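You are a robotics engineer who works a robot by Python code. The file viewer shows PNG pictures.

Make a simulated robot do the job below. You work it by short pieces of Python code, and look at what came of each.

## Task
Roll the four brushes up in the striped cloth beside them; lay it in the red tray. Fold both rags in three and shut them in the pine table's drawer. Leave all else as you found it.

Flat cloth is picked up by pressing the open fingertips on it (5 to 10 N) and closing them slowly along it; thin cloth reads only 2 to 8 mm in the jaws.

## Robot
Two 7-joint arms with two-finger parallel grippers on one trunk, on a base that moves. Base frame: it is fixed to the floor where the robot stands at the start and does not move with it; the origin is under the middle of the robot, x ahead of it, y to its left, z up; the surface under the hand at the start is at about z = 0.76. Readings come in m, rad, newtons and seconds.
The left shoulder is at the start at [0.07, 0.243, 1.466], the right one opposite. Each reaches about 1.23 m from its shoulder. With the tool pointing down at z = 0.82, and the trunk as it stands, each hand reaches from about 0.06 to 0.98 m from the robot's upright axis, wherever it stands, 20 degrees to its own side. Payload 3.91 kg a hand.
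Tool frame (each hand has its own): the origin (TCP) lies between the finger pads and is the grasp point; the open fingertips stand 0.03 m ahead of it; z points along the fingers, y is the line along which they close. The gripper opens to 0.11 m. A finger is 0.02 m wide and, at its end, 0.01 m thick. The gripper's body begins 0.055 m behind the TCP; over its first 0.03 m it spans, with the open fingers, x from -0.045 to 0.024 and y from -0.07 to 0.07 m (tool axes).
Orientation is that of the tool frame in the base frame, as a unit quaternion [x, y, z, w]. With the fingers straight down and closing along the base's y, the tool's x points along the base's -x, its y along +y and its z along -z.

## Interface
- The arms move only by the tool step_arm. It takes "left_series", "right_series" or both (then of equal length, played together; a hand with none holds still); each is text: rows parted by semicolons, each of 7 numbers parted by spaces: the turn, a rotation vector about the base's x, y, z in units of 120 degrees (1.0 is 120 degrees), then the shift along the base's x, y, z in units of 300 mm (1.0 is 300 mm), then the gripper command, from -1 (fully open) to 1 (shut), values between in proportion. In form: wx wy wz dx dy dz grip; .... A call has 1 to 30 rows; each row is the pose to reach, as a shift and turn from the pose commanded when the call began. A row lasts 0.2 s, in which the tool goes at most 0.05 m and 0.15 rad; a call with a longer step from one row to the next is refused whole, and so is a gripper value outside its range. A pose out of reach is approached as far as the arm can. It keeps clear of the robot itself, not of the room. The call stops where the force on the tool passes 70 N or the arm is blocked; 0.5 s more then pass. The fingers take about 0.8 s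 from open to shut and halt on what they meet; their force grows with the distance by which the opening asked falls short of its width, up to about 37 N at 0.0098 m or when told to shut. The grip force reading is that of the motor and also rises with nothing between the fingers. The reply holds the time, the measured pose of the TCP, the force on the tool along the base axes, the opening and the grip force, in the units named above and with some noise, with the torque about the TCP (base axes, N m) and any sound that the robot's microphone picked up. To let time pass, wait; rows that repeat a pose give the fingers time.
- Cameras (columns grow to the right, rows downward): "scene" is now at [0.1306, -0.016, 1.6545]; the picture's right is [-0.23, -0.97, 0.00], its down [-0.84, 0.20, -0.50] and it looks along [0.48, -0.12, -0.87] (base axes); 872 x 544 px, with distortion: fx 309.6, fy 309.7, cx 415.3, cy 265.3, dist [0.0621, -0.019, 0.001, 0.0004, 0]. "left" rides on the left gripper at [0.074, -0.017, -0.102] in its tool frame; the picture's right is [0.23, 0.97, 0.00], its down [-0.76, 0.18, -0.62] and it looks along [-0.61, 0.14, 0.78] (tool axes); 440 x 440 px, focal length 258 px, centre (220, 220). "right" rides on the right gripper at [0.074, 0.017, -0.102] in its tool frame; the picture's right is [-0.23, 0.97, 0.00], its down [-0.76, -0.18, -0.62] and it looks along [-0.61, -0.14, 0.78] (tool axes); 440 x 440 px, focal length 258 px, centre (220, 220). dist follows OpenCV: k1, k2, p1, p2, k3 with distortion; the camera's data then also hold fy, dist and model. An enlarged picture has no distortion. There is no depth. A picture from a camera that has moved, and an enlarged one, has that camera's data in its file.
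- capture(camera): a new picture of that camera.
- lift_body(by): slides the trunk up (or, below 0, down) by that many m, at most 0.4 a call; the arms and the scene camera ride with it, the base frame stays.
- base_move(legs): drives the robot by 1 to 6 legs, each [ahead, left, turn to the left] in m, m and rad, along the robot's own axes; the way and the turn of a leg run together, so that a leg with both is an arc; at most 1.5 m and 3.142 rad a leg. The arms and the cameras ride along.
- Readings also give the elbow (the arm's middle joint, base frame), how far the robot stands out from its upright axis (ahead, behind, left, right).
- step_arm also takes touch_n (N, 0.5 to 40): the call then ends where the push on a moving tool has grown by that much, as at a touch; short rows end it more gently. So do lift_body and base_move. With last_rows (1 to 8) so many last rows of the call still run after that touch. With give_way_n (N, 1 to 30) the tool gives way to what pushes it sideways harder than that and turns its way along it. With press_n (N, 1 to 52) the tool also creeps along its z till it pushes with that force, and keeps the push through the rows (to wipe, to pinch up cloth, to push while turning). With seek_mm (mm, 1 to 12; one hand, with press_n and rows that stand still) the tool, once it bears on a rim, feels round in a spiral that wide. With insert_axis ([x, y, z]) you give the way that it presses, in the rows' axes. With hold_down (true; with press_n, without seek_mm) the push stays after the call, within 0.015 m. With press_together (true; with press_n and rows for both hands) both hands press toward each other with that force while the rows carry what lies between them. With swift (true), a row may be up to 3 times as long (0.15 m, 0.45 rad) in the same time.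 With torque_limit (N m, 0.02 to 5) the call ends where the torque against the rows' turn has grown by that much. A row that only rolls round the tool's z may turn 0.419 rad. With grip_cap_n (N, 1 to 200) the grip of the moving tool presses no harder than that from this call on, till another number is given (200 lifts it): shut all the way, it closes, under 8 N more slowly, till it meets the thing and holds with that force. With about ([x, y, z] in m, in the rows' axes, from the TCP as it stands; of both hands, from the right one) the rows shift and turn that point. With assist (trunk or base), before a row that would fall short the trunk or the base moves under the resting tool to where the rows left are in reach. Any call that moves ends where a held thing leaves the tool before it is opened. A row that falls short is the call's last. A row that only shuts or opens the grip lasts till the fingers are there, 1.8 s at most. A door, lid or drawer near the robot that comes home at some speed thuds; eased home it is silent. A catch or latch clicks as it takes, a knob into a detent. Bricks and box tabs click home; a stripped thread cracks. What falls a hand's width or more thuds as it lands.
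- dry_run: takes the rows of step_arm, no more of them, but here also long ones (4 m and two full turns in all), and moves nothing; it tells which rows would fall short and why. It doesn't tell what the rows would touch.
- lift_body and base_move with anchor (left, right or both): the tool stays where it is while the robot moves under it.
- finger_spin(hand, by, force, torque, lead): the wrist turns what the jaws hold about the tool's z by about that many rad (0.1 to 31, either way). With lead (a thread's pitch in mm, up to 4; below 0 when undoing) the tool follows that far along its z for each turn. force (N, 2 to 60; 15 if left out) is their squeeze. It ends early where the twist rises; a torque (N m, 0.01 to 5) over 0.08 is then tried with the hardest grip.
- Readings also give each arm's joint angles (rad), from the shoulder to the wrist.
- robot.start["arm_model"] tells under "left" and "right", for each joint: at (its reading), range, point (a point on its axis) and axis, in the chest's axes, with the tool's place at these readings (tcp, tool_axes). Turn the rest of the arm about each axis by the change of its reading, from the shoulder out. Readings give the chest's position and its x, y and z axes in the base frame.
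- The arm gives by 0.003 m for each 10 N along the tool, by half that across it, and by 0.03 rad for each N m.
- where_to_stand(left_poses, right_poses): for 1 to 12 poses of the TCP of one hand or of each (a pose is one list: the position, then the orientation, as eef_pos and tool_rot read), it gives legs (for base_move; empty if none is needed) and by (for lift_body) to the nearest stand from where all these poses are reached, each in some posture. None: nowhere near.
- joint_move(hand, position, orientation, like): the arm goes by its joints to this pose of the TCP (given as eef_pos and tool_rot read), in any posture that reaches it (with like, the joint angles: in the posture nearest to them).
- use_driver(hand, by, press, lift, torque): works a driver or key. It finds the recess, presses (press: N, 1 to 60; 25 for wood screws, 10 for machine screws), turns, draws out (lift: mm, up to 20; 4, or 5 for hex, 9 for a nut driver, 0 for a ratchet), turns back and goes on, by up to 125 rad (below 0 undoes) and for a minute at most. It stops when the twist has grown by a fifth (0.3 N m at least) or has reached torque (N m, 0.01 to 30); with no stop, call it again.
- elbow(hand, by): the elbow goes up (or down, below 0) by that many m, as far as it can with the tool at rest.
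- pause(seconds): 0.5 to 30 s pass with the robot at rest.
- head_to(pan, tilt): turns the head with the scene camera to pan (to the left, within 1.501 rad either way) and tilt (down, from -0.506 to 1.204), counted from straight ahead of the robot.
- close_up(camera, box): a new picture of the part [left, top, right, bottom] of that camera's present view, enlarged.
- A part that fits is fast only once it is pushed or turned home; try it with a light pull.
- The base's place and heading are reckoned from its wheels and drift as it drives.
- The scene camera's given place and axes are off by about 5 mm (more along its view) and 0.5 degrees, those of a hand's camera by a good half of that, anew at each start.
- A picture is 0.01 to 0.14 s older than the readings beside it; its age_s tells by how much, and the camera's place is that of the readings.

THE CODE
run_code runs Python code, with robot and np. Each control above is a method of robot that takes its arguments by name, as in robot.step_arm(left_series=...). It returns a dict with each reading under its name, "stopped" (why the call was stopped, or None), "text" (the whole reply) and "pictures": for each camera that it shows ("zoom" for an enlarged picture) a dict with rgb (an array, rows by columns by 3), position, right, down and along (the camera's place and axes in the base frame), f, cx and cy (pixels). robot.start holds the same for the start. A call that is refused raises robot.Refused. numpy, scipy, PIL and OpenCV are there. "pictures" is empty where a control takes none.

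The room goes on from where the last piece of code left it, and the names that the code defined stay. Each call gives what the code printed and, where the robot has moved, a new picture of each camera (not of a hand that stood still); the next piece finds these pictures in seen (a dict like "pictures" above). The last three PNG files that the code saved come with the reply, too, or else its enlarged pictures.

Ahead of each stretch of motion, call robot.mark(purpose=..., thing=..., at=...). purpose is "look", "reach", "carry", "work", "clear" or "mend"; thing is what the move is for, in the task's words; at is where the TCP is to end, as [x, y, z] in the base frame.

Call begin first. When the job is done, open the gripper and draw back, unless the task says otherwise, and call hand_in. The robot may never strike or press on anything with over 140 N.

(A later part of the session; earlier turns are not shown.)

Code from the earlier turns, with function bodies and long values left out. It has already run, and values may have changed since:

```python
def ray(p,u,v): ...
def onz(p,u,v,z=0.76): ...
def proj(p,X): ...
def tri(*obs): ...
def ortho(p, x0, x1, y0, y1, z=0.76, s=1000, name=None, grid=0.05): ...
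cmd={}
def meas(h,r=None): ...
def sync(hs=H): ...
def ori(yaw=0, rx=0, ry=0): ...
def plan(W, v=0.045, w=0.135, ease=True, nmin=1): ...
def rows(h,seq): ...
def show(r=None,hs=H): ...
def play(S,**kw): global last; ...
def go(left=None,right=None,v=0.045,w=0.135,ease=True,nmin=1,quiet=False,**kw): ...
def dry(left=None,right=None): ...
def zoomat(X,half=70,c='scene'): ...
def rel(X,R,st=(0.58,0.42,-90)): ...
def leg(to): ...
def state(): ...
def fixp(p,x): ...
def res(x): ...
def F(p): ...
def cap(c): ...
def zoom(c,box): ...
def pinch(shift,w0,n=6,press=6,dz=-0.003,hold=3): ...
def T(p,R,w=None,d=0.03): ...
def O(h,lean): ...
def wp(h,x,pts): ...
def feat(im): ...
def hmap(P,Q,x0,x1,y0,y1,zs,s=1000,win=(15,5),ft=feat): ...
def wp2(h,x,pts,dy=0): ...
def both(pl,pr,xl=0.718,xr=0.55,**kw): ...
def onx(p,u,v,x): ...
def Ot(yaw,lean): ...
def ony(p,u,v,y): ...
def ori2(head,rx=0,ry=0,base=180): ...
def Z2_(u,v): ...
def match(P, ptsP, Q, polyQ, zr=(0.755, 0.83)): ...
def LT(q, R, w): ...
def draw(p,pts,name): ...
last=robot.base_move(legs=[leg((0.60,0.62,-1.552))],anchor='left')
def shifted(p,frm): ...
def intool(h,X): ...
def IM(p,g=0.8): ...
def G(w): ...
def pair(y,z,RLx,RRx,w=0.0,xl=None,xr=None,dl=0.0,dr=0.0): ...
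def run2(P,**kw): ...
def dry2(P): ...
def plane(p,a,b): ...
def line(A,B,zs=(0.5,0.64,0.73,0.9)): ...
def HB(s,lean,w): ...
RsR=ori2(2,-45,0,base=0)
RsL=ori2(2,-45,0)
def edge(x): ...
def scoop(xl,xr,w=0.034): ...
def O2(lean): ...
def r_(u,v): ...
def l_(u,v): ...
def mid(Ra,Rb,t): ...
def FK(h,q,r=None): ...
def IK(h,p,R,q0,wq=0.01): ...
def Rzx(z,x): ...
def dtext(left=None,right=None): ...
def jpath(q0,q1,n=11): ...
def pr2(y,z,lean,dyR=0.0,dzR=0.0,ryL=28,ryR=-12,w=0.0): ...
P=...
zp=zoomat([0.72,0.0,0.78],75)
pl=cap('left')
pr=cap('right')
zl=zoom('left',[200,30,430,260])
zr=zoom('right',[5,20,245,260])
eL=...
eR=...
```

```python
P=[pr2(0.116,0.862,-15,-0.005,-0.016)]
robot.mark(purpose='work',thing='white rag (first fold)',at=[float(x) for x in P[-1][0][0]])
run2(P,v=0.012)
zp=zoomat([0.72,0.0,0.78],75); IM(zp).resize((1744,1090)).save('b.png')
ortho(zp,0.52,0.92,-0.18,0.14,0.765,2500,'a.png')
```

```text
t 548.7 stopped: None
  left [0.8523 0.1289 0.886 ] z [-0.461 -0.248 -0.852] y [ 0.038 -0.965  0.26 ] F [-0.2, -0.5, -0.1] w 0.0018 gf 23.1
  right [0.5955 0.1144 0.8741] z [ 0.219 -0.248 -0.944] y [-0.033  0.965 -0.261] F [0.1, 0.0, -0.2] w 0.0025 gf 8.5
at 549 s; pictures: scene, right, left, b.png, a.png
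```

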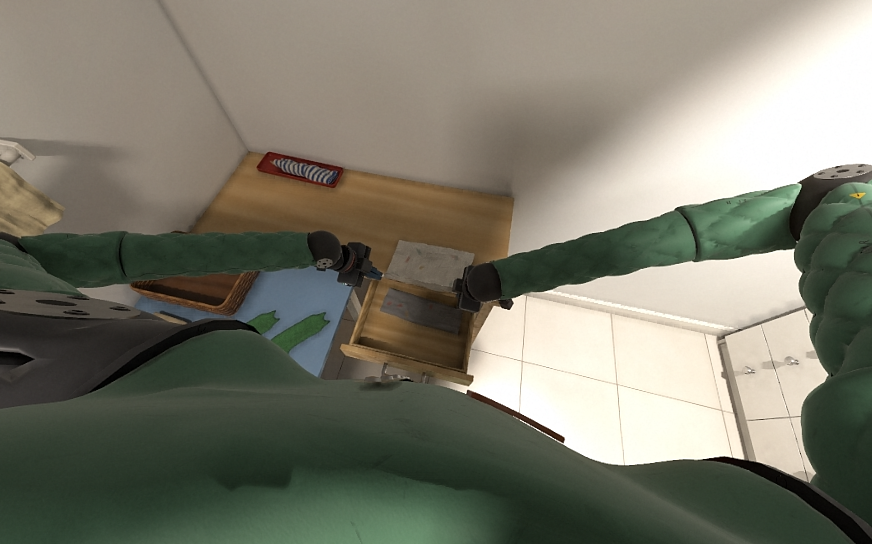

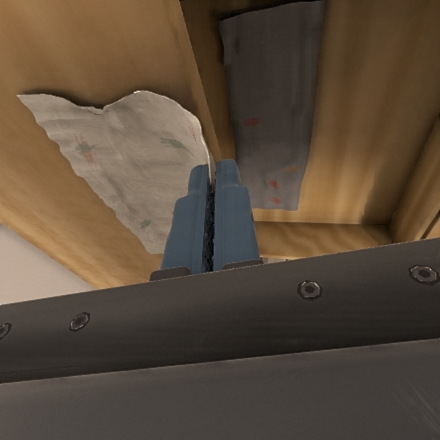

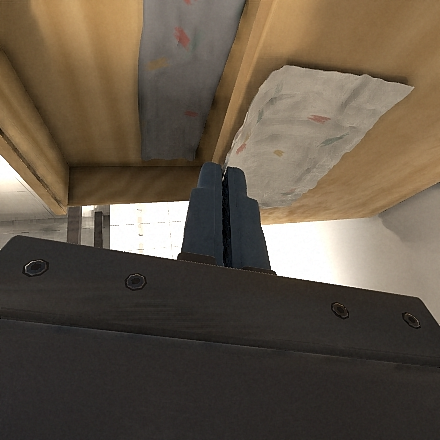

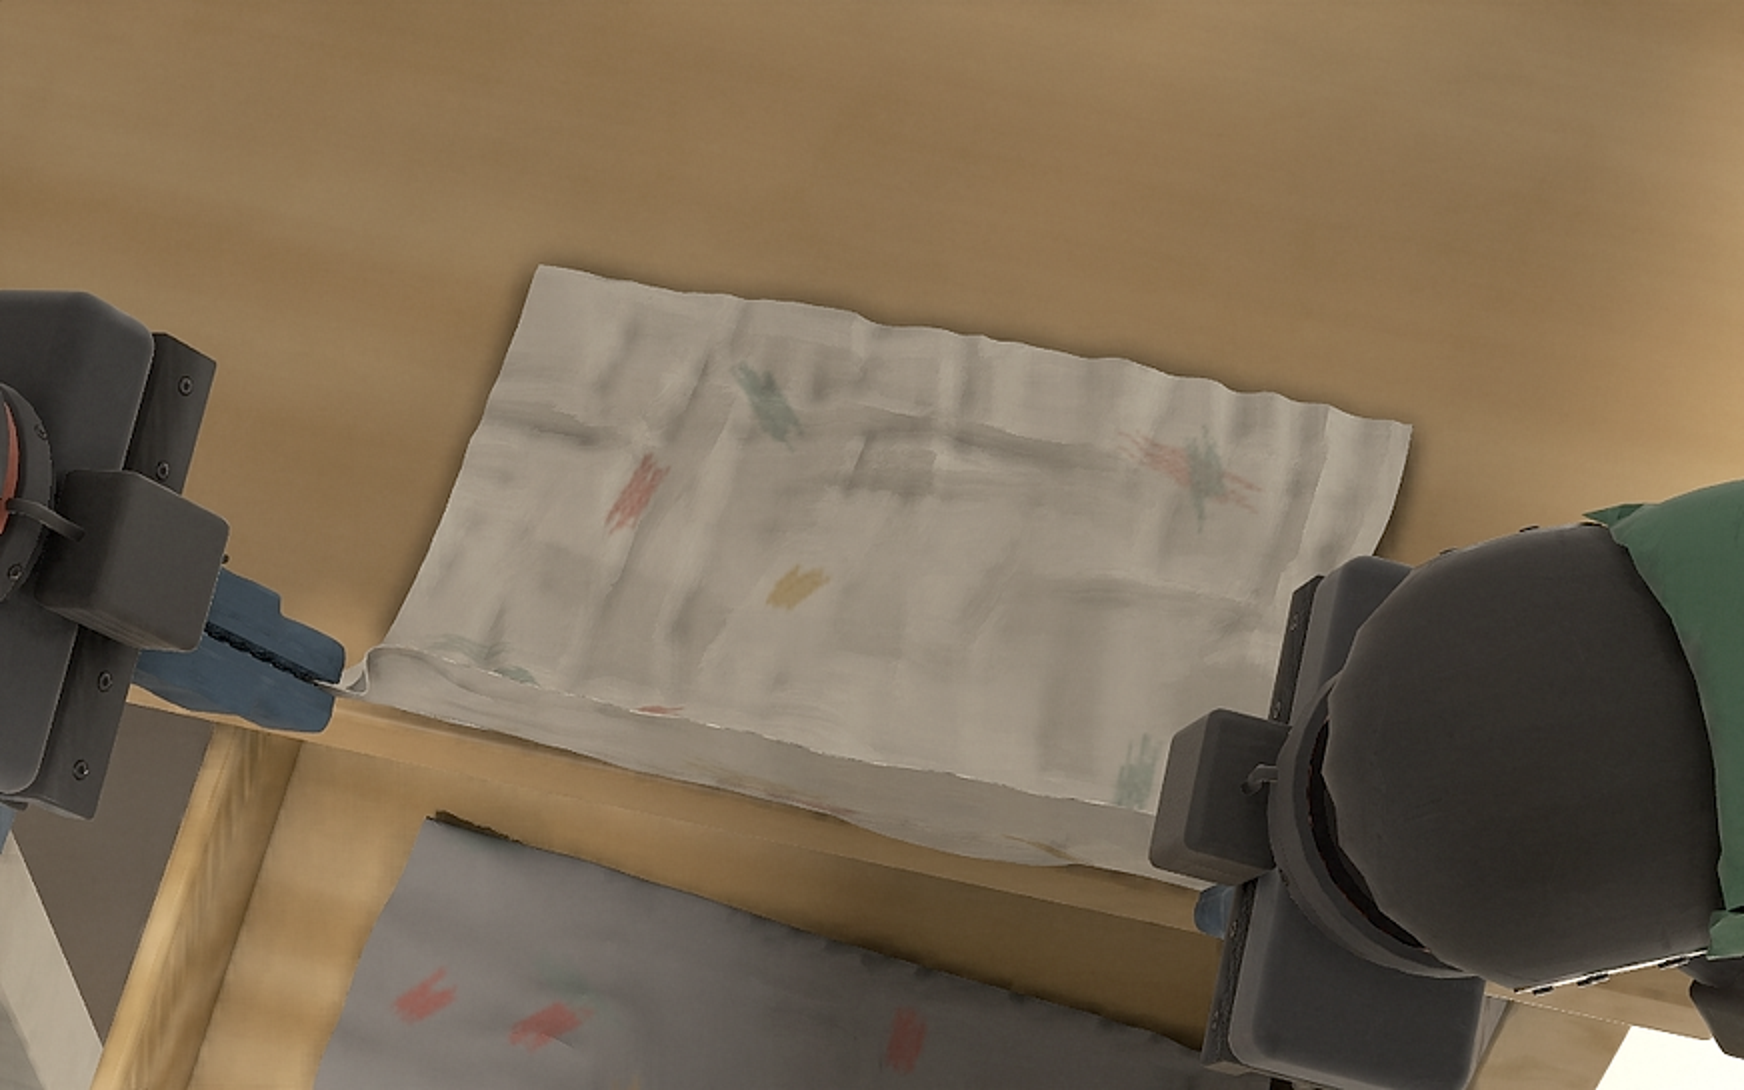

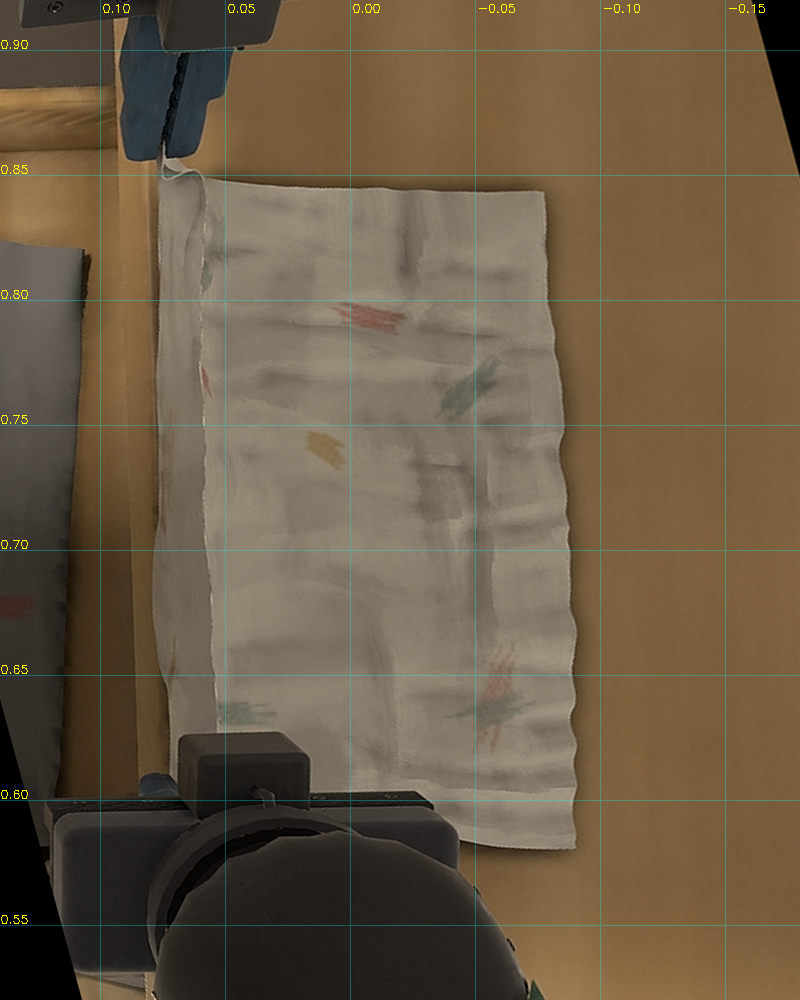

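```python
P=[pr2(0.085,0.858,0,0,-0.016),pr2(0.05,0.832,17,0.005,-0.012),pr2(0.03,0.803,28,0.009,-0.005),pr2(0.021,0.784,32,0.01,-0.001)]
dry2(P)
robot.mark(purpose='work',thing='white rag (first fold)',at=[float(x) for x in P[-1][0][0]])
run2(P,v=0.022,w=0.1)
zp=zoomat([0.72,0.0,0.78],75); IM(zp).resize((1744,1090)).save('b.png')
ortho(zp,0.52,0.92,-0.18,0.14,0.77,2500,'a.png'); state()
```

```text
7 rows: every row is in reach
t 551.1 stopped: None
  left [0.8531 0.0131 0.8044] z [-0.484  0.449 -0.751] y [ 0.033 -0.849 -0.528] F [0.4, -1.3, 0.3] w 0.0018 gf 23.8
  right [0.5971 0.0107 0.8075] z [ 0.192  0.524 -0.83 ] y [-0.032  0.848  0.528] F [0.4, 0.3, 0.0] w 0.0025 gf 8.9
  robot x, y, heading [0.5973, 0.6091, -1.553]
  left_elbow [1.216, 0.303, 1.16]
  right_elbow [0.181, 0.067, 1.266]
  stands out [0.77, 0.27, 0.71, 0.52]
  trunk travel left (down, up) [-0.91, 0.03]
at 551 s; pictures: scene, right, left, b.png, a.png
```

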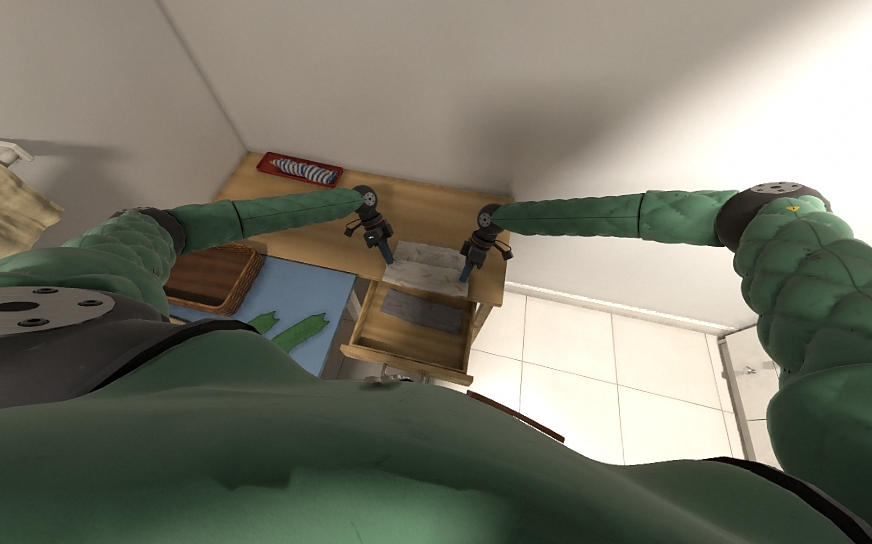

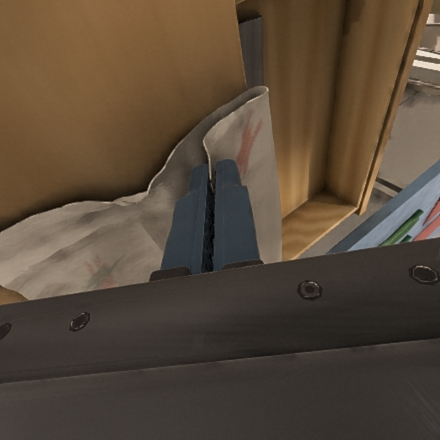

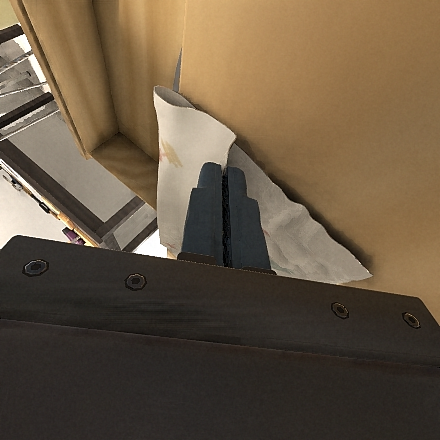

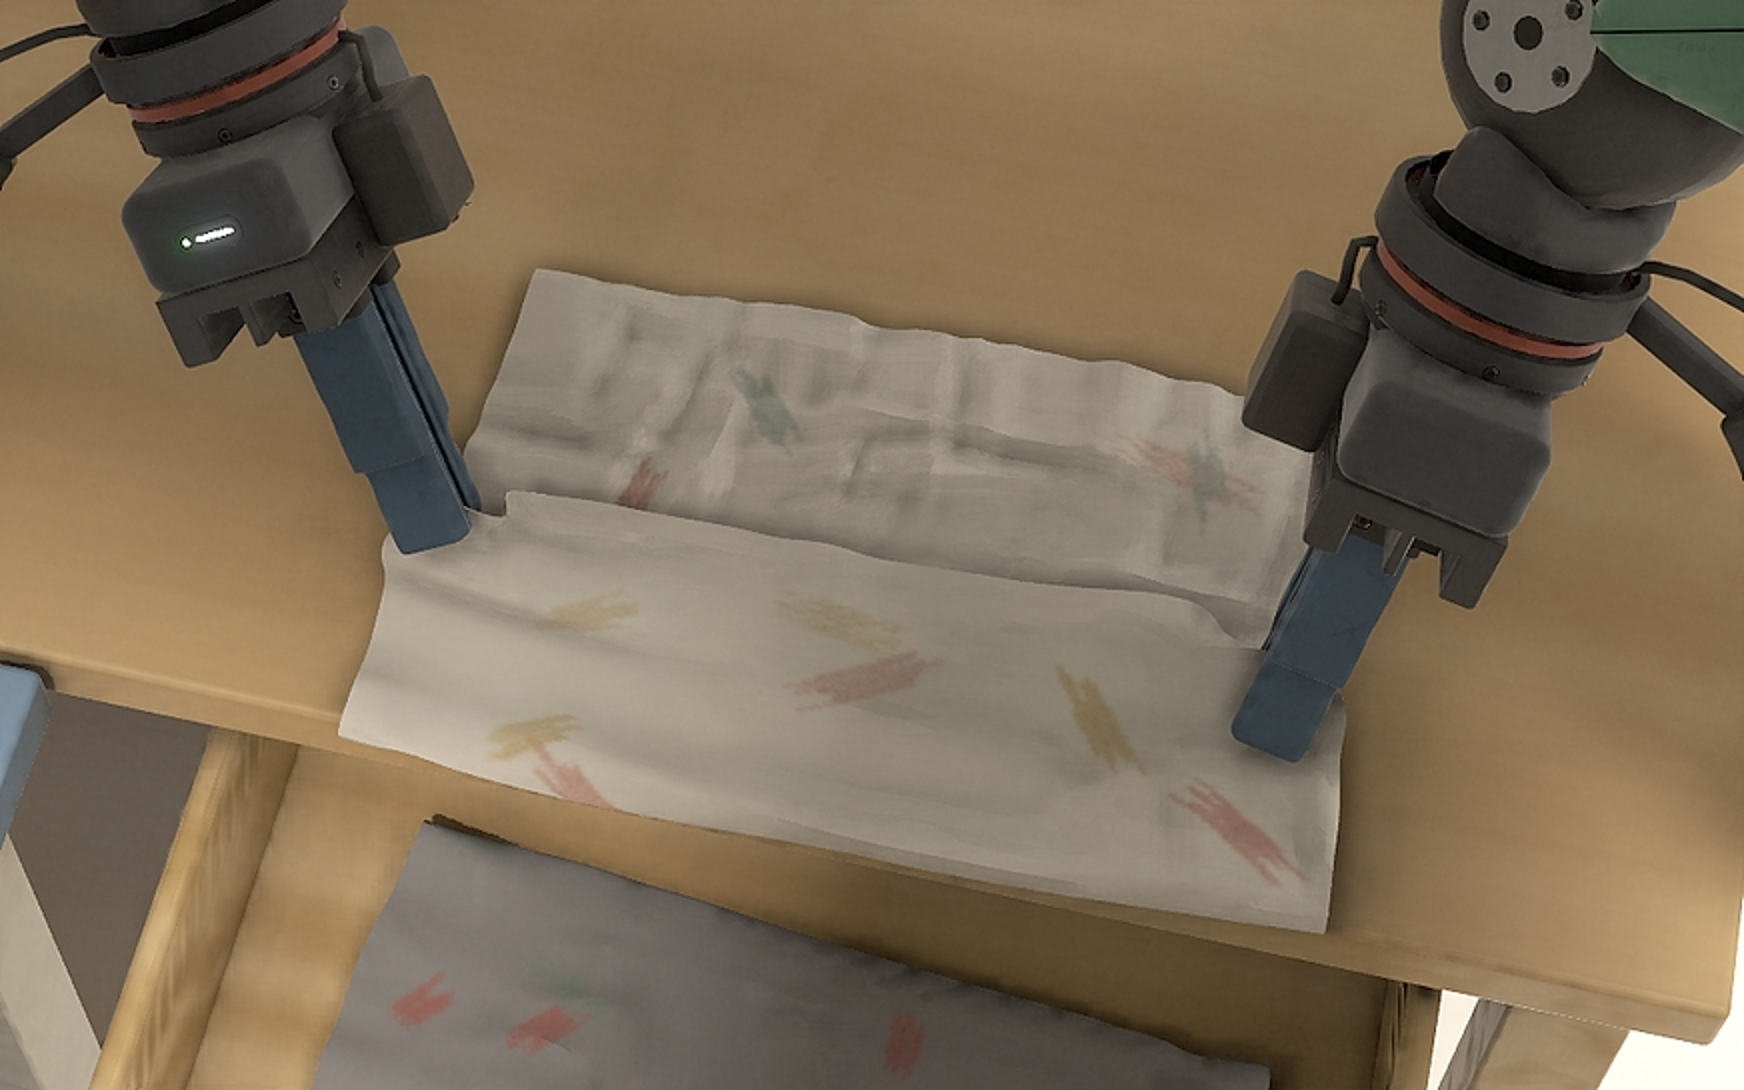

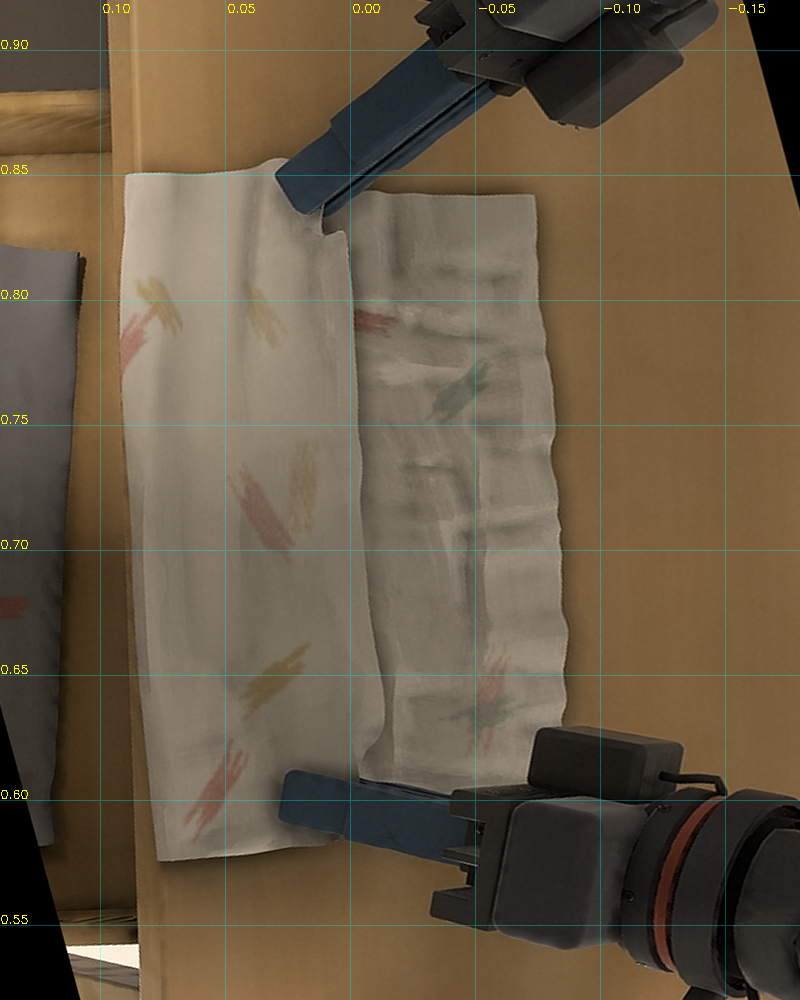

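```python
P=[pr2(0.020,0.7735,32,0.009,-0.002)]
run2(P,v=0.008,touch_n=3)
tl_=cmd['left'][0].copy(); tr_=cmd['right'][0].copy()
go(left=[(tl_,None,0.0)],right=[(tr_,None,0.0)],nmin=2,press_n=2.5,insert_axis=[0,0,-1]) if False else None
print(last['left_mean force'],last['right_mean force'])
```

```text
t 552.1 stopped: None
  left [0.8528 0.0125 0.7941] z [-0.484  0.449 -0.751] y [ 0.033 -0.849 -0.528] F [0.7, -1.1, 0.9] w 0.0018 gf 22.7
  right [0.5968 0.0092 0.7958] z [ 0.192  0.522 -0.831] y [-0.032  0.85   0.526] F [0.2, 0.2, 0.2] w 0.0025 gf 8.6
Traceback (most recent call last):
  File "code222", line 5, in <module>
    print(last['left_mean force'],last['right_mean force'])
          ~~~~^^^^^^^^^^^^^^^^^^^
KeyError: 'left_mean force'
at 552 s; pictures: scene, right, left
```

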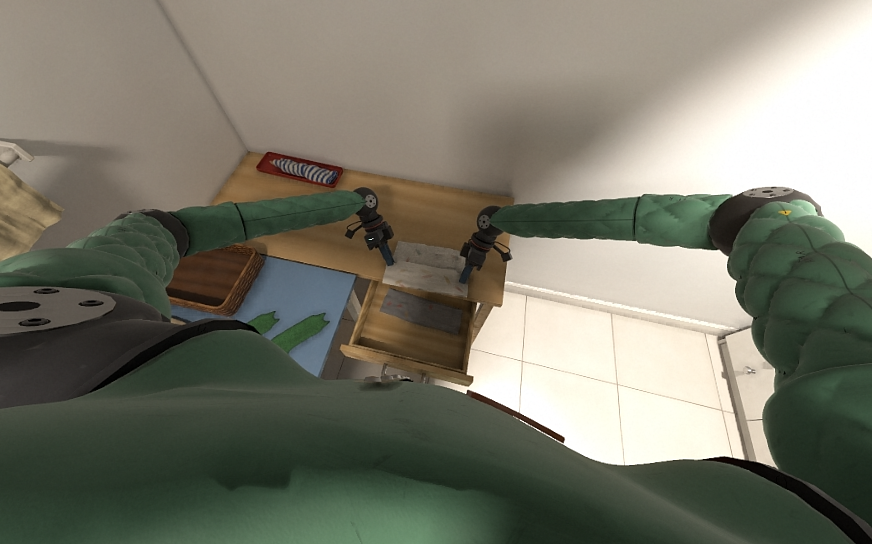

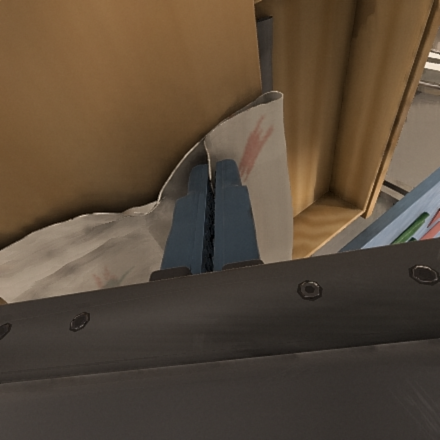

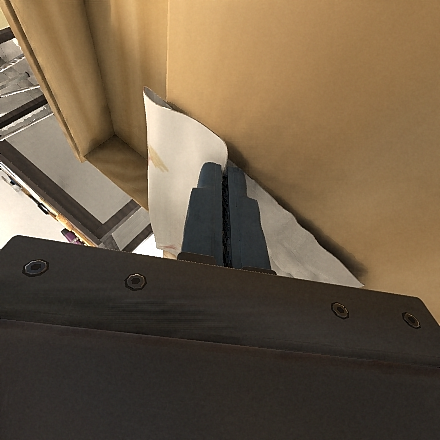

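```python
zp=zoomat([0.72,0.0,0.78],75); IM(zp).resize((1744,1090)).save('b.png')
ortho(zp,0.52,0.92,-0.18,0.14,0.762,2500,'a.png')
pl=cap('left'); pr=cap('right')
print('L fold',onx(pl,145,87,0.85).round(4),'edge',onz(pl,168,60).round(4), onz(pl,167,100).round(4))
print('R fold',onx(pr,282,94,0.577).round(4),'edge',onz(pr,257,40).round(4),onz(pr,260,90).round(4))
```

```text
L fold [0.85   0.0926 0.762 ] edge [0.8753 0.0785 0.76  ] [0.851  0.0777 0.76  ]
R fold [0.577  0.0801 0.7639] edge [0.5467 0.068  0.76  ] [0.5706 0.0675 0.76  ]
at 552 s; pictures: b.png, a.png
```

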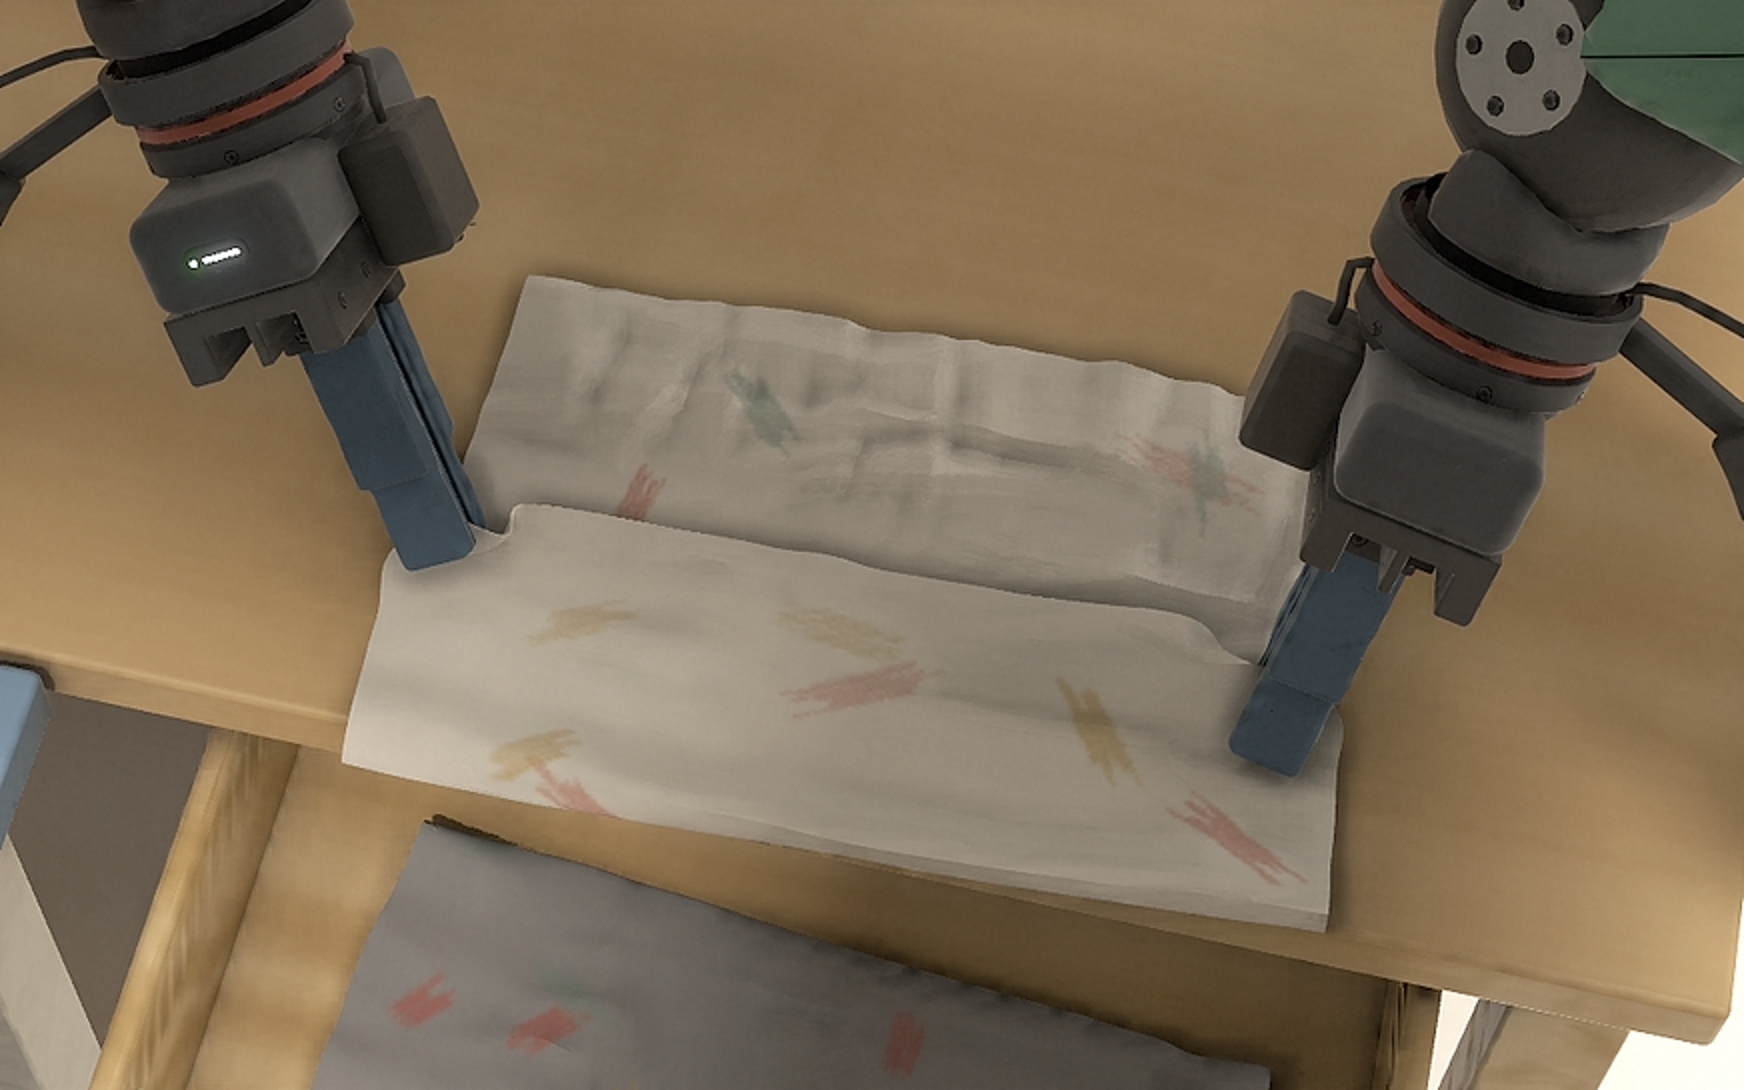

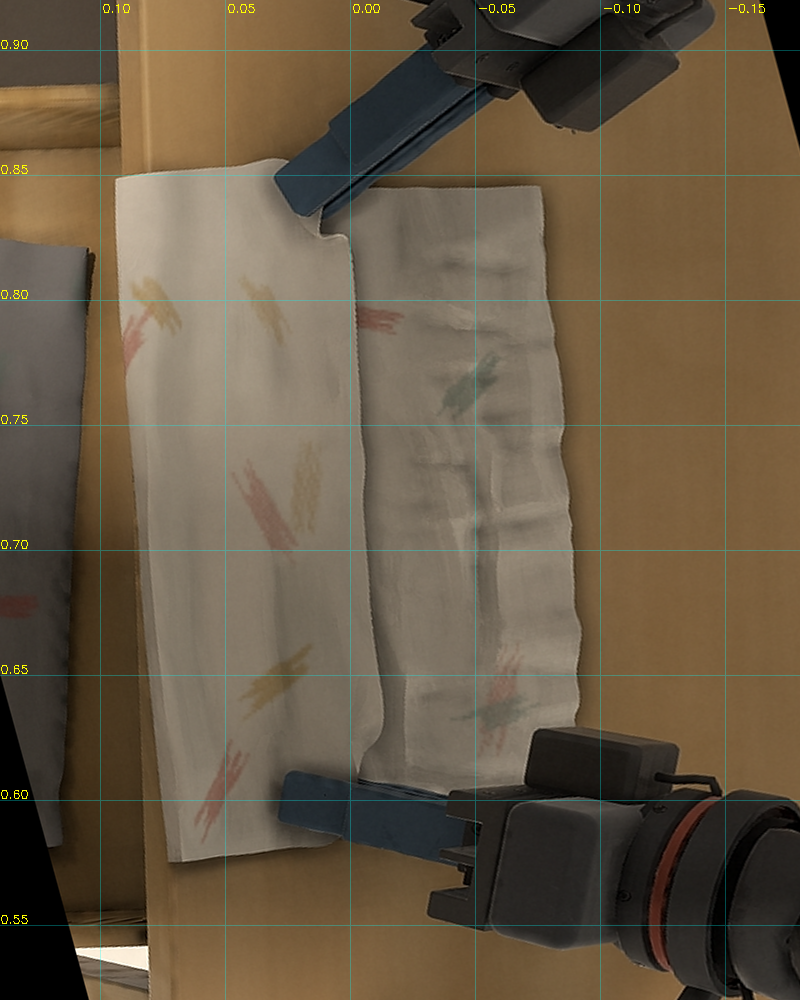

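```python
tl_=cmd['left'][0].copy(); tr_=cmd['right'][0].copy()
go(left=[(tl_+[0,0.0,-0.001],None,0.0),(tl_+[0,0.003,-0.001],None,0.0)],right=[(tr_+[0,0.0,-0.002],None,0.0),(tr_+[0,0.008,-0.002],None,0.0)],v=0.003,press_n=2.5)
zp=zoomat([0.72,0.0,0.78],75)
ortho(zp,0.52,0.92,-0.18,0.14,0.762,2500,'a.png')
pl=cap('left'); pr=cap('right'); print(last['text'][:300])
```

```text
t 553.3 stopped: None
  left [0.8535 0.015  0.7936] z [-0.484  0.449 -0.751] y [ 0.033 -0.849 -0.528] F [0.3, -1.4, 1.0] w 0.0018 gf 23.9
  right [0.5962 0.0161 0.7946] z [ 0.192  0.522 -0.831] y [-0.032  0.85   0.526] F [0.5, -0.4, 1.8] w 0.0025 gf 8.6
time_s: 553.3
left_eef_pos: [0.8535, 0.015, 0.7936]
left_tool_rot: [0.932, 0.084, -0.236, -0.262]
left_contact_force: [0.3, -1.4, 1.0]
left_torque: [0.07, 0.04, -0.04]
left_grip_width: 0.0018
left_grasp_force: 23.9
left_joint angles: [0.649, 0.81, -1.243, 1.51, 1.709, -1.302, -0.944]
left_elbow: [1.
at 553 s; pictures: scene, right, a.png
```

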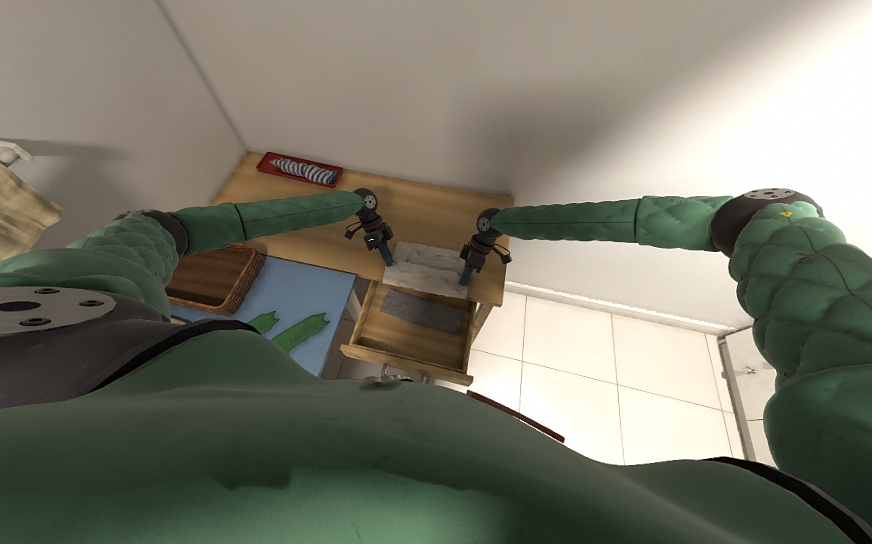

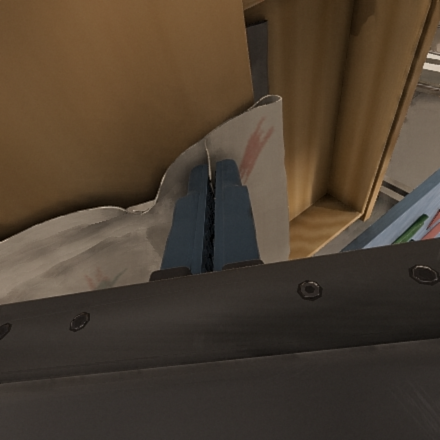

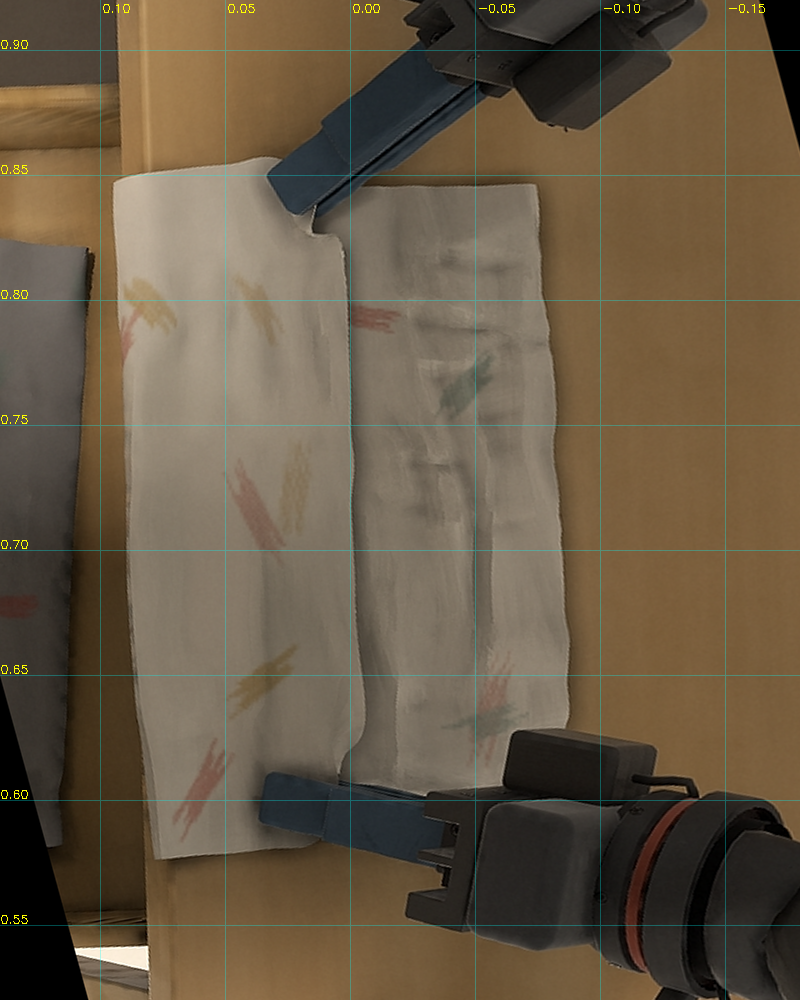

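```python
RLc=cmd['left'][1]; RRc=cmd['right'][1]
qL=cmd['left'][0]+0.03*RLc.apply([0,0,1]); qR=cmd['right'][0]+0.03*RRc.apply([0,0,1])
robot.mark(purpose='clear',thing='white rag (flap)',at=[float(x) for x in qL+[0.01,-0.04,0.07]])
go(left=[LT(qL+[0,0,0.004],RLc,0.02)],right=[LT(qR+[0,0,0.004],RRc,0.02)],nmin=3,quiet=True)
go(left=[LT(qL+[0.006,-0.018,0.009],RLc,0.022),LT(qL+[0.012,-0.04,0.022],RLc,0.026),LT(qL+[0.005,-0.035,0.06],ori2(2,22,20),0.034)],
   right=[LT(qR+[-0.003,-0.02,0.009],RRc,0.022),LT(qR+[-0.006,-0.045,0.022],RRc,0.026),LT(qR+[0,-0.04,0.06],ori2(2,22,-8,base=0),0.034)],v=0.02)
zp=zoomat([0.72,0.0,0.78],75); IM(zp).resize((1744,1090)).save('b.png')
ortho(zp,0.52,0.92,-0.18,0.14,0.765,2500,'a.png')
print(RsL.apply([0,0,1]),RsL.apply([1,0,0]),RsR.apply([0,0,1]),RsR.apply([1,0,0]))
```

```text
t 556.0 stopped: None
  left [ 0.8538 -0.0012  0.863 ] z [-0.356  0.336 -0.872] y [ 0.033 -0.928 -0.371] F [0.8, -1.5, 0.2] w 0.034 gf 0.0
  right [ 0.598  -0.0042  0.8643] z [ 0.126  0.378 -0.917] y [-0.033  0.925  0.377] F [-0.3, 0.6, -0.2] w 0.0325 gf 0.0
[ 0.0247 -0.7067 -0.7071] [0.9994 0.0349 0.    ] [ 0.0247 -0.7067 -0.7071] [-0.9994 -0.0349  0.    ]
at 556 s; pictures: scene, right, left, b.png, a.png
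```

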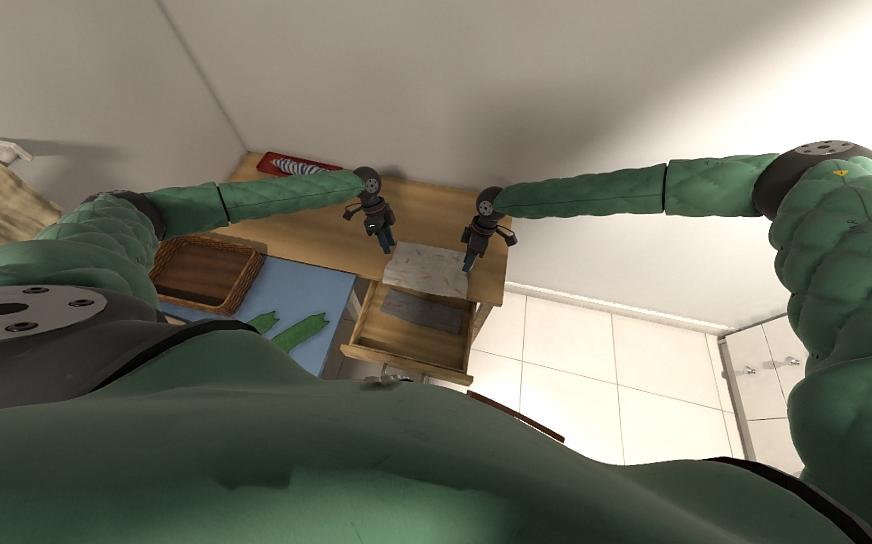

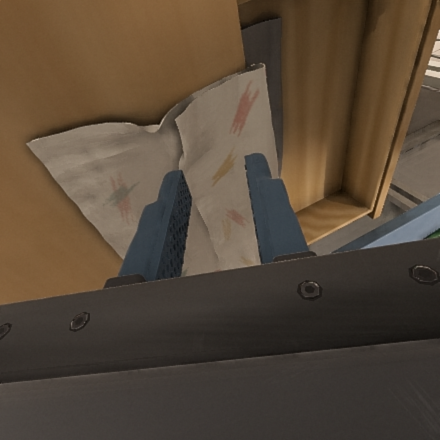

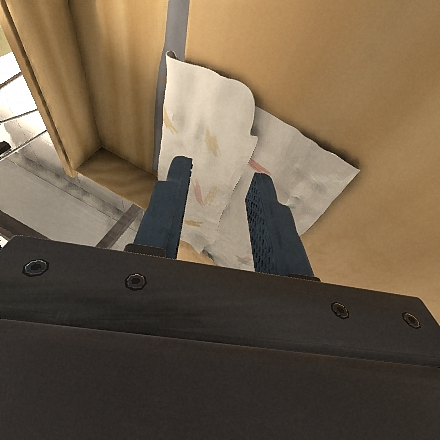

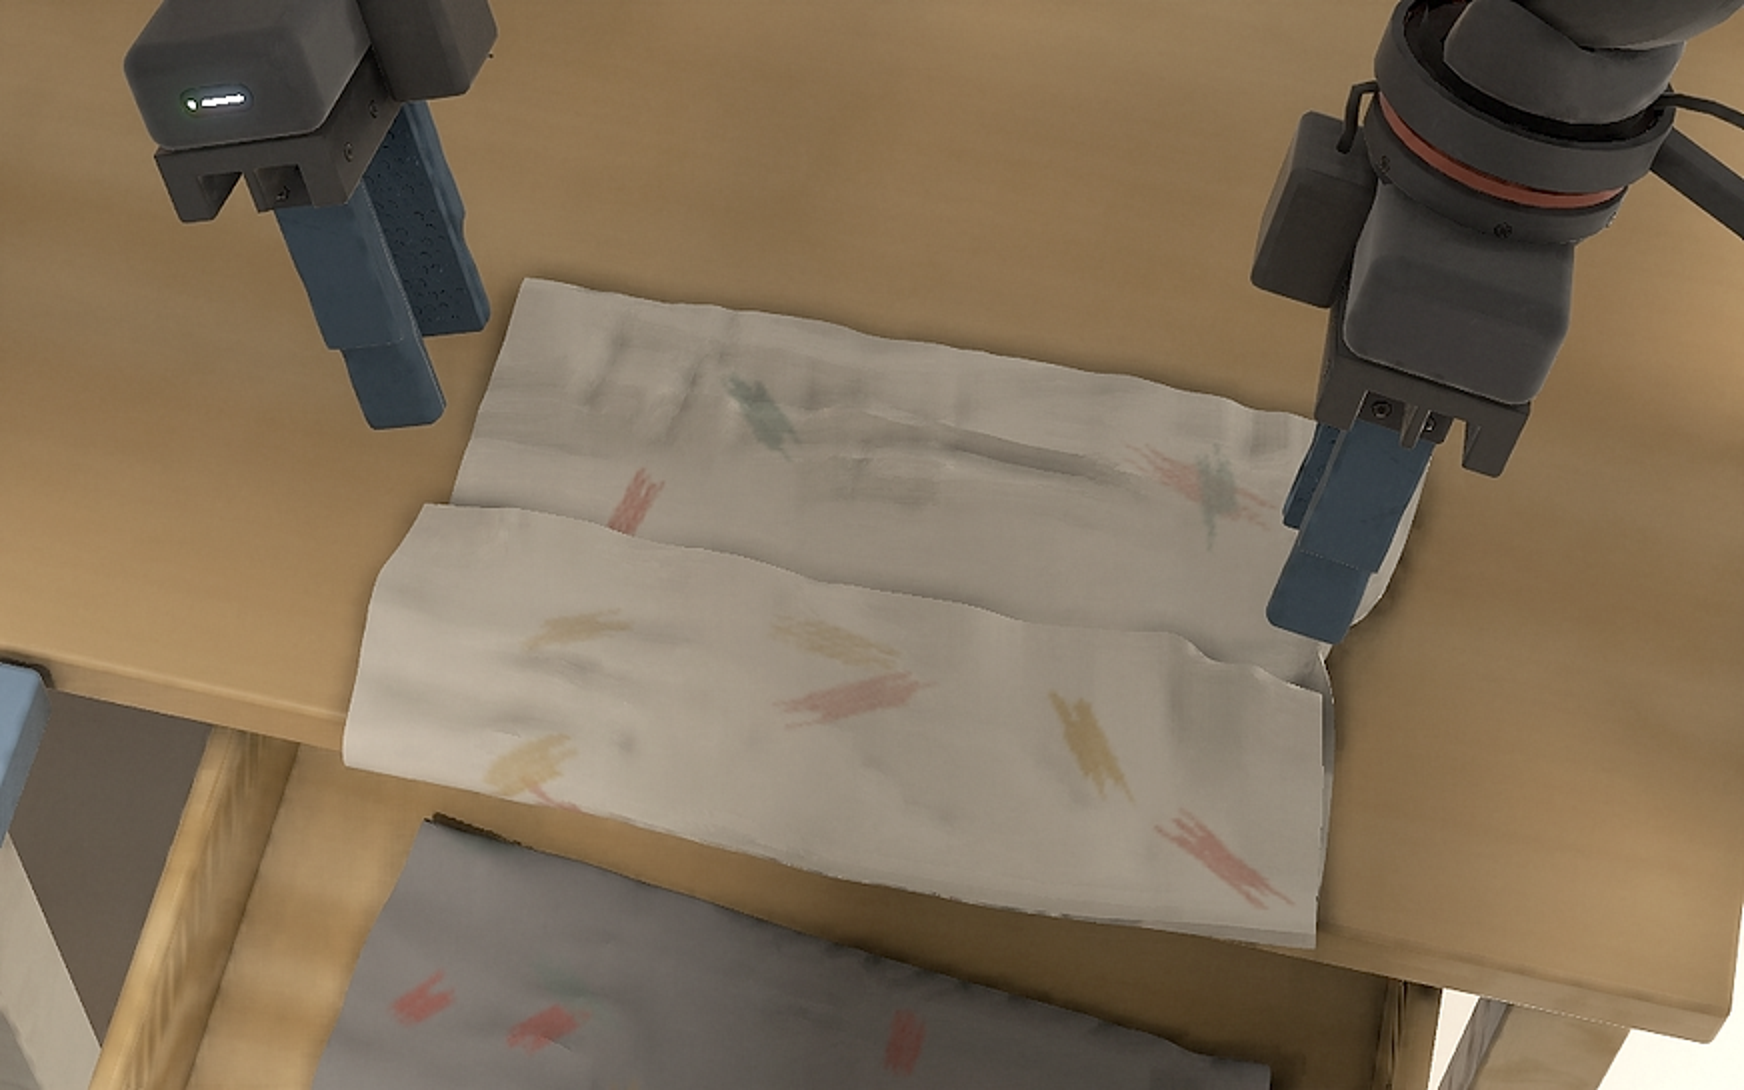

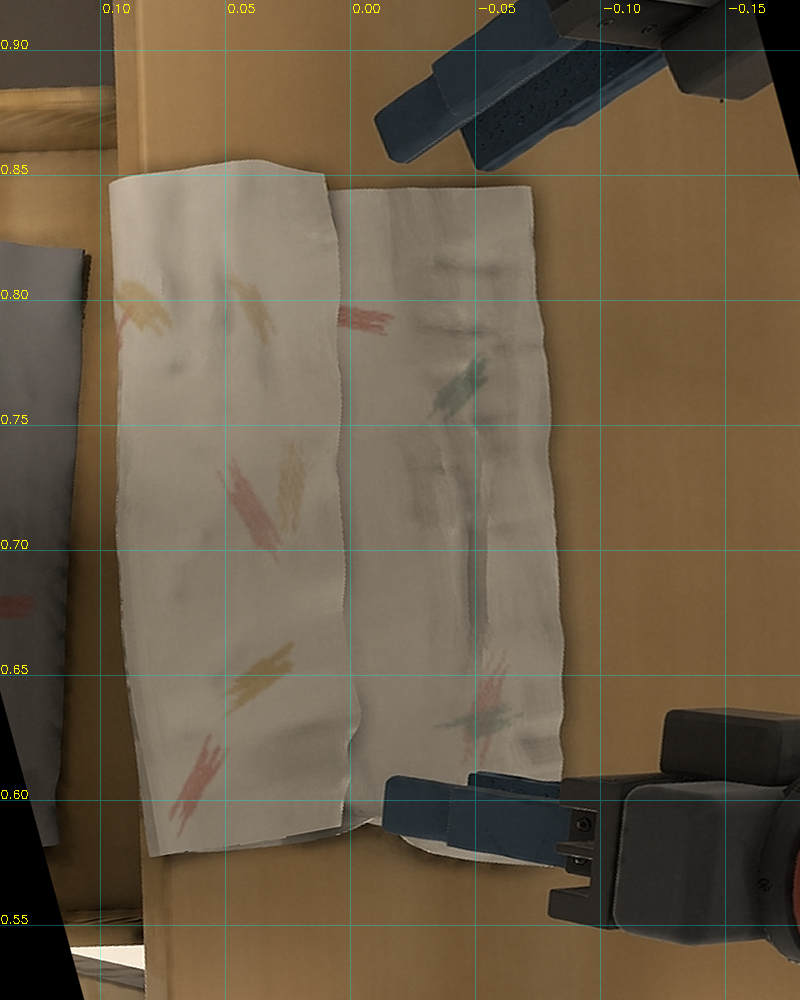

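```python
zr=zoom('right',[100,60,260,220]); IM(zr).resize((880,880)).save('c.png')
xl,xr=0.808,0.626
Lp=[T([0.825,0.07,0.84],ori2(2,-12,10),0.034),T([xl,0.135,0.80],ori2(2,-40,1),0.034),LT([xl,edge(xl)+0.045,0.765],RsL,0.034)]
Rp=[T([0.612,0.063,0.84],ori2(2,-12,-4,base=0),0.034),T([xr,0.128,0.80],ori2(2,-40,0,base=0),0.034),LT([xr,edge(xr)+0.045,0.765],RsR,0.034)]
Ls=[LT([xl,edge(xl)+0.004,0.746],RsL,0.034)]; Rs_=[LT([xr,edge(xr)+0.004,0.746],RsR,0.034)]
dry(left=Lp+Ls,right=Rp+Rs_)
robot.mark(purpose='reach',thing='white rag (fold)',at=[float(x) for x in Ls[0][0]])
go(left=Lp,right=Rp,v=0.04)
state()
IM(cap('left')).resize((880,880)).save('a.png'); IM(cap('right')).resize((880,880)).save('b.png')
```

```text
11 rows: every row is in reach
t 558.5 stopped: None
  left [0.8079 0.1324 0.7981] z [ 0.023 -0.704 -0.709] y [ 0.023 -0.709  0.705] F [-0.2, 0.5, 0.0] w 0.034 gf 0.1
  right [0.6261 0.1265 0.7989] z [ 0.021 -0.703 -0.711] y [-0.026  0.711 -0.703] F [-0.2, 0.2, -0.2] w 0.0325 gf 0.1
  robot x, y, heading [0.5973, 0.6091, -1.553]
  left_elbow [1.24, 0.433, 1.117]
  right_elbow [0.214, 0.102, 1.179]
  stands out [0.61, 0.27, 0.73, 0.48]
  trunk travel left (down, up) [-0.91, 0.03]
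at 559 s; pictures: scene, right, left, c.png, a.png, b.png
```

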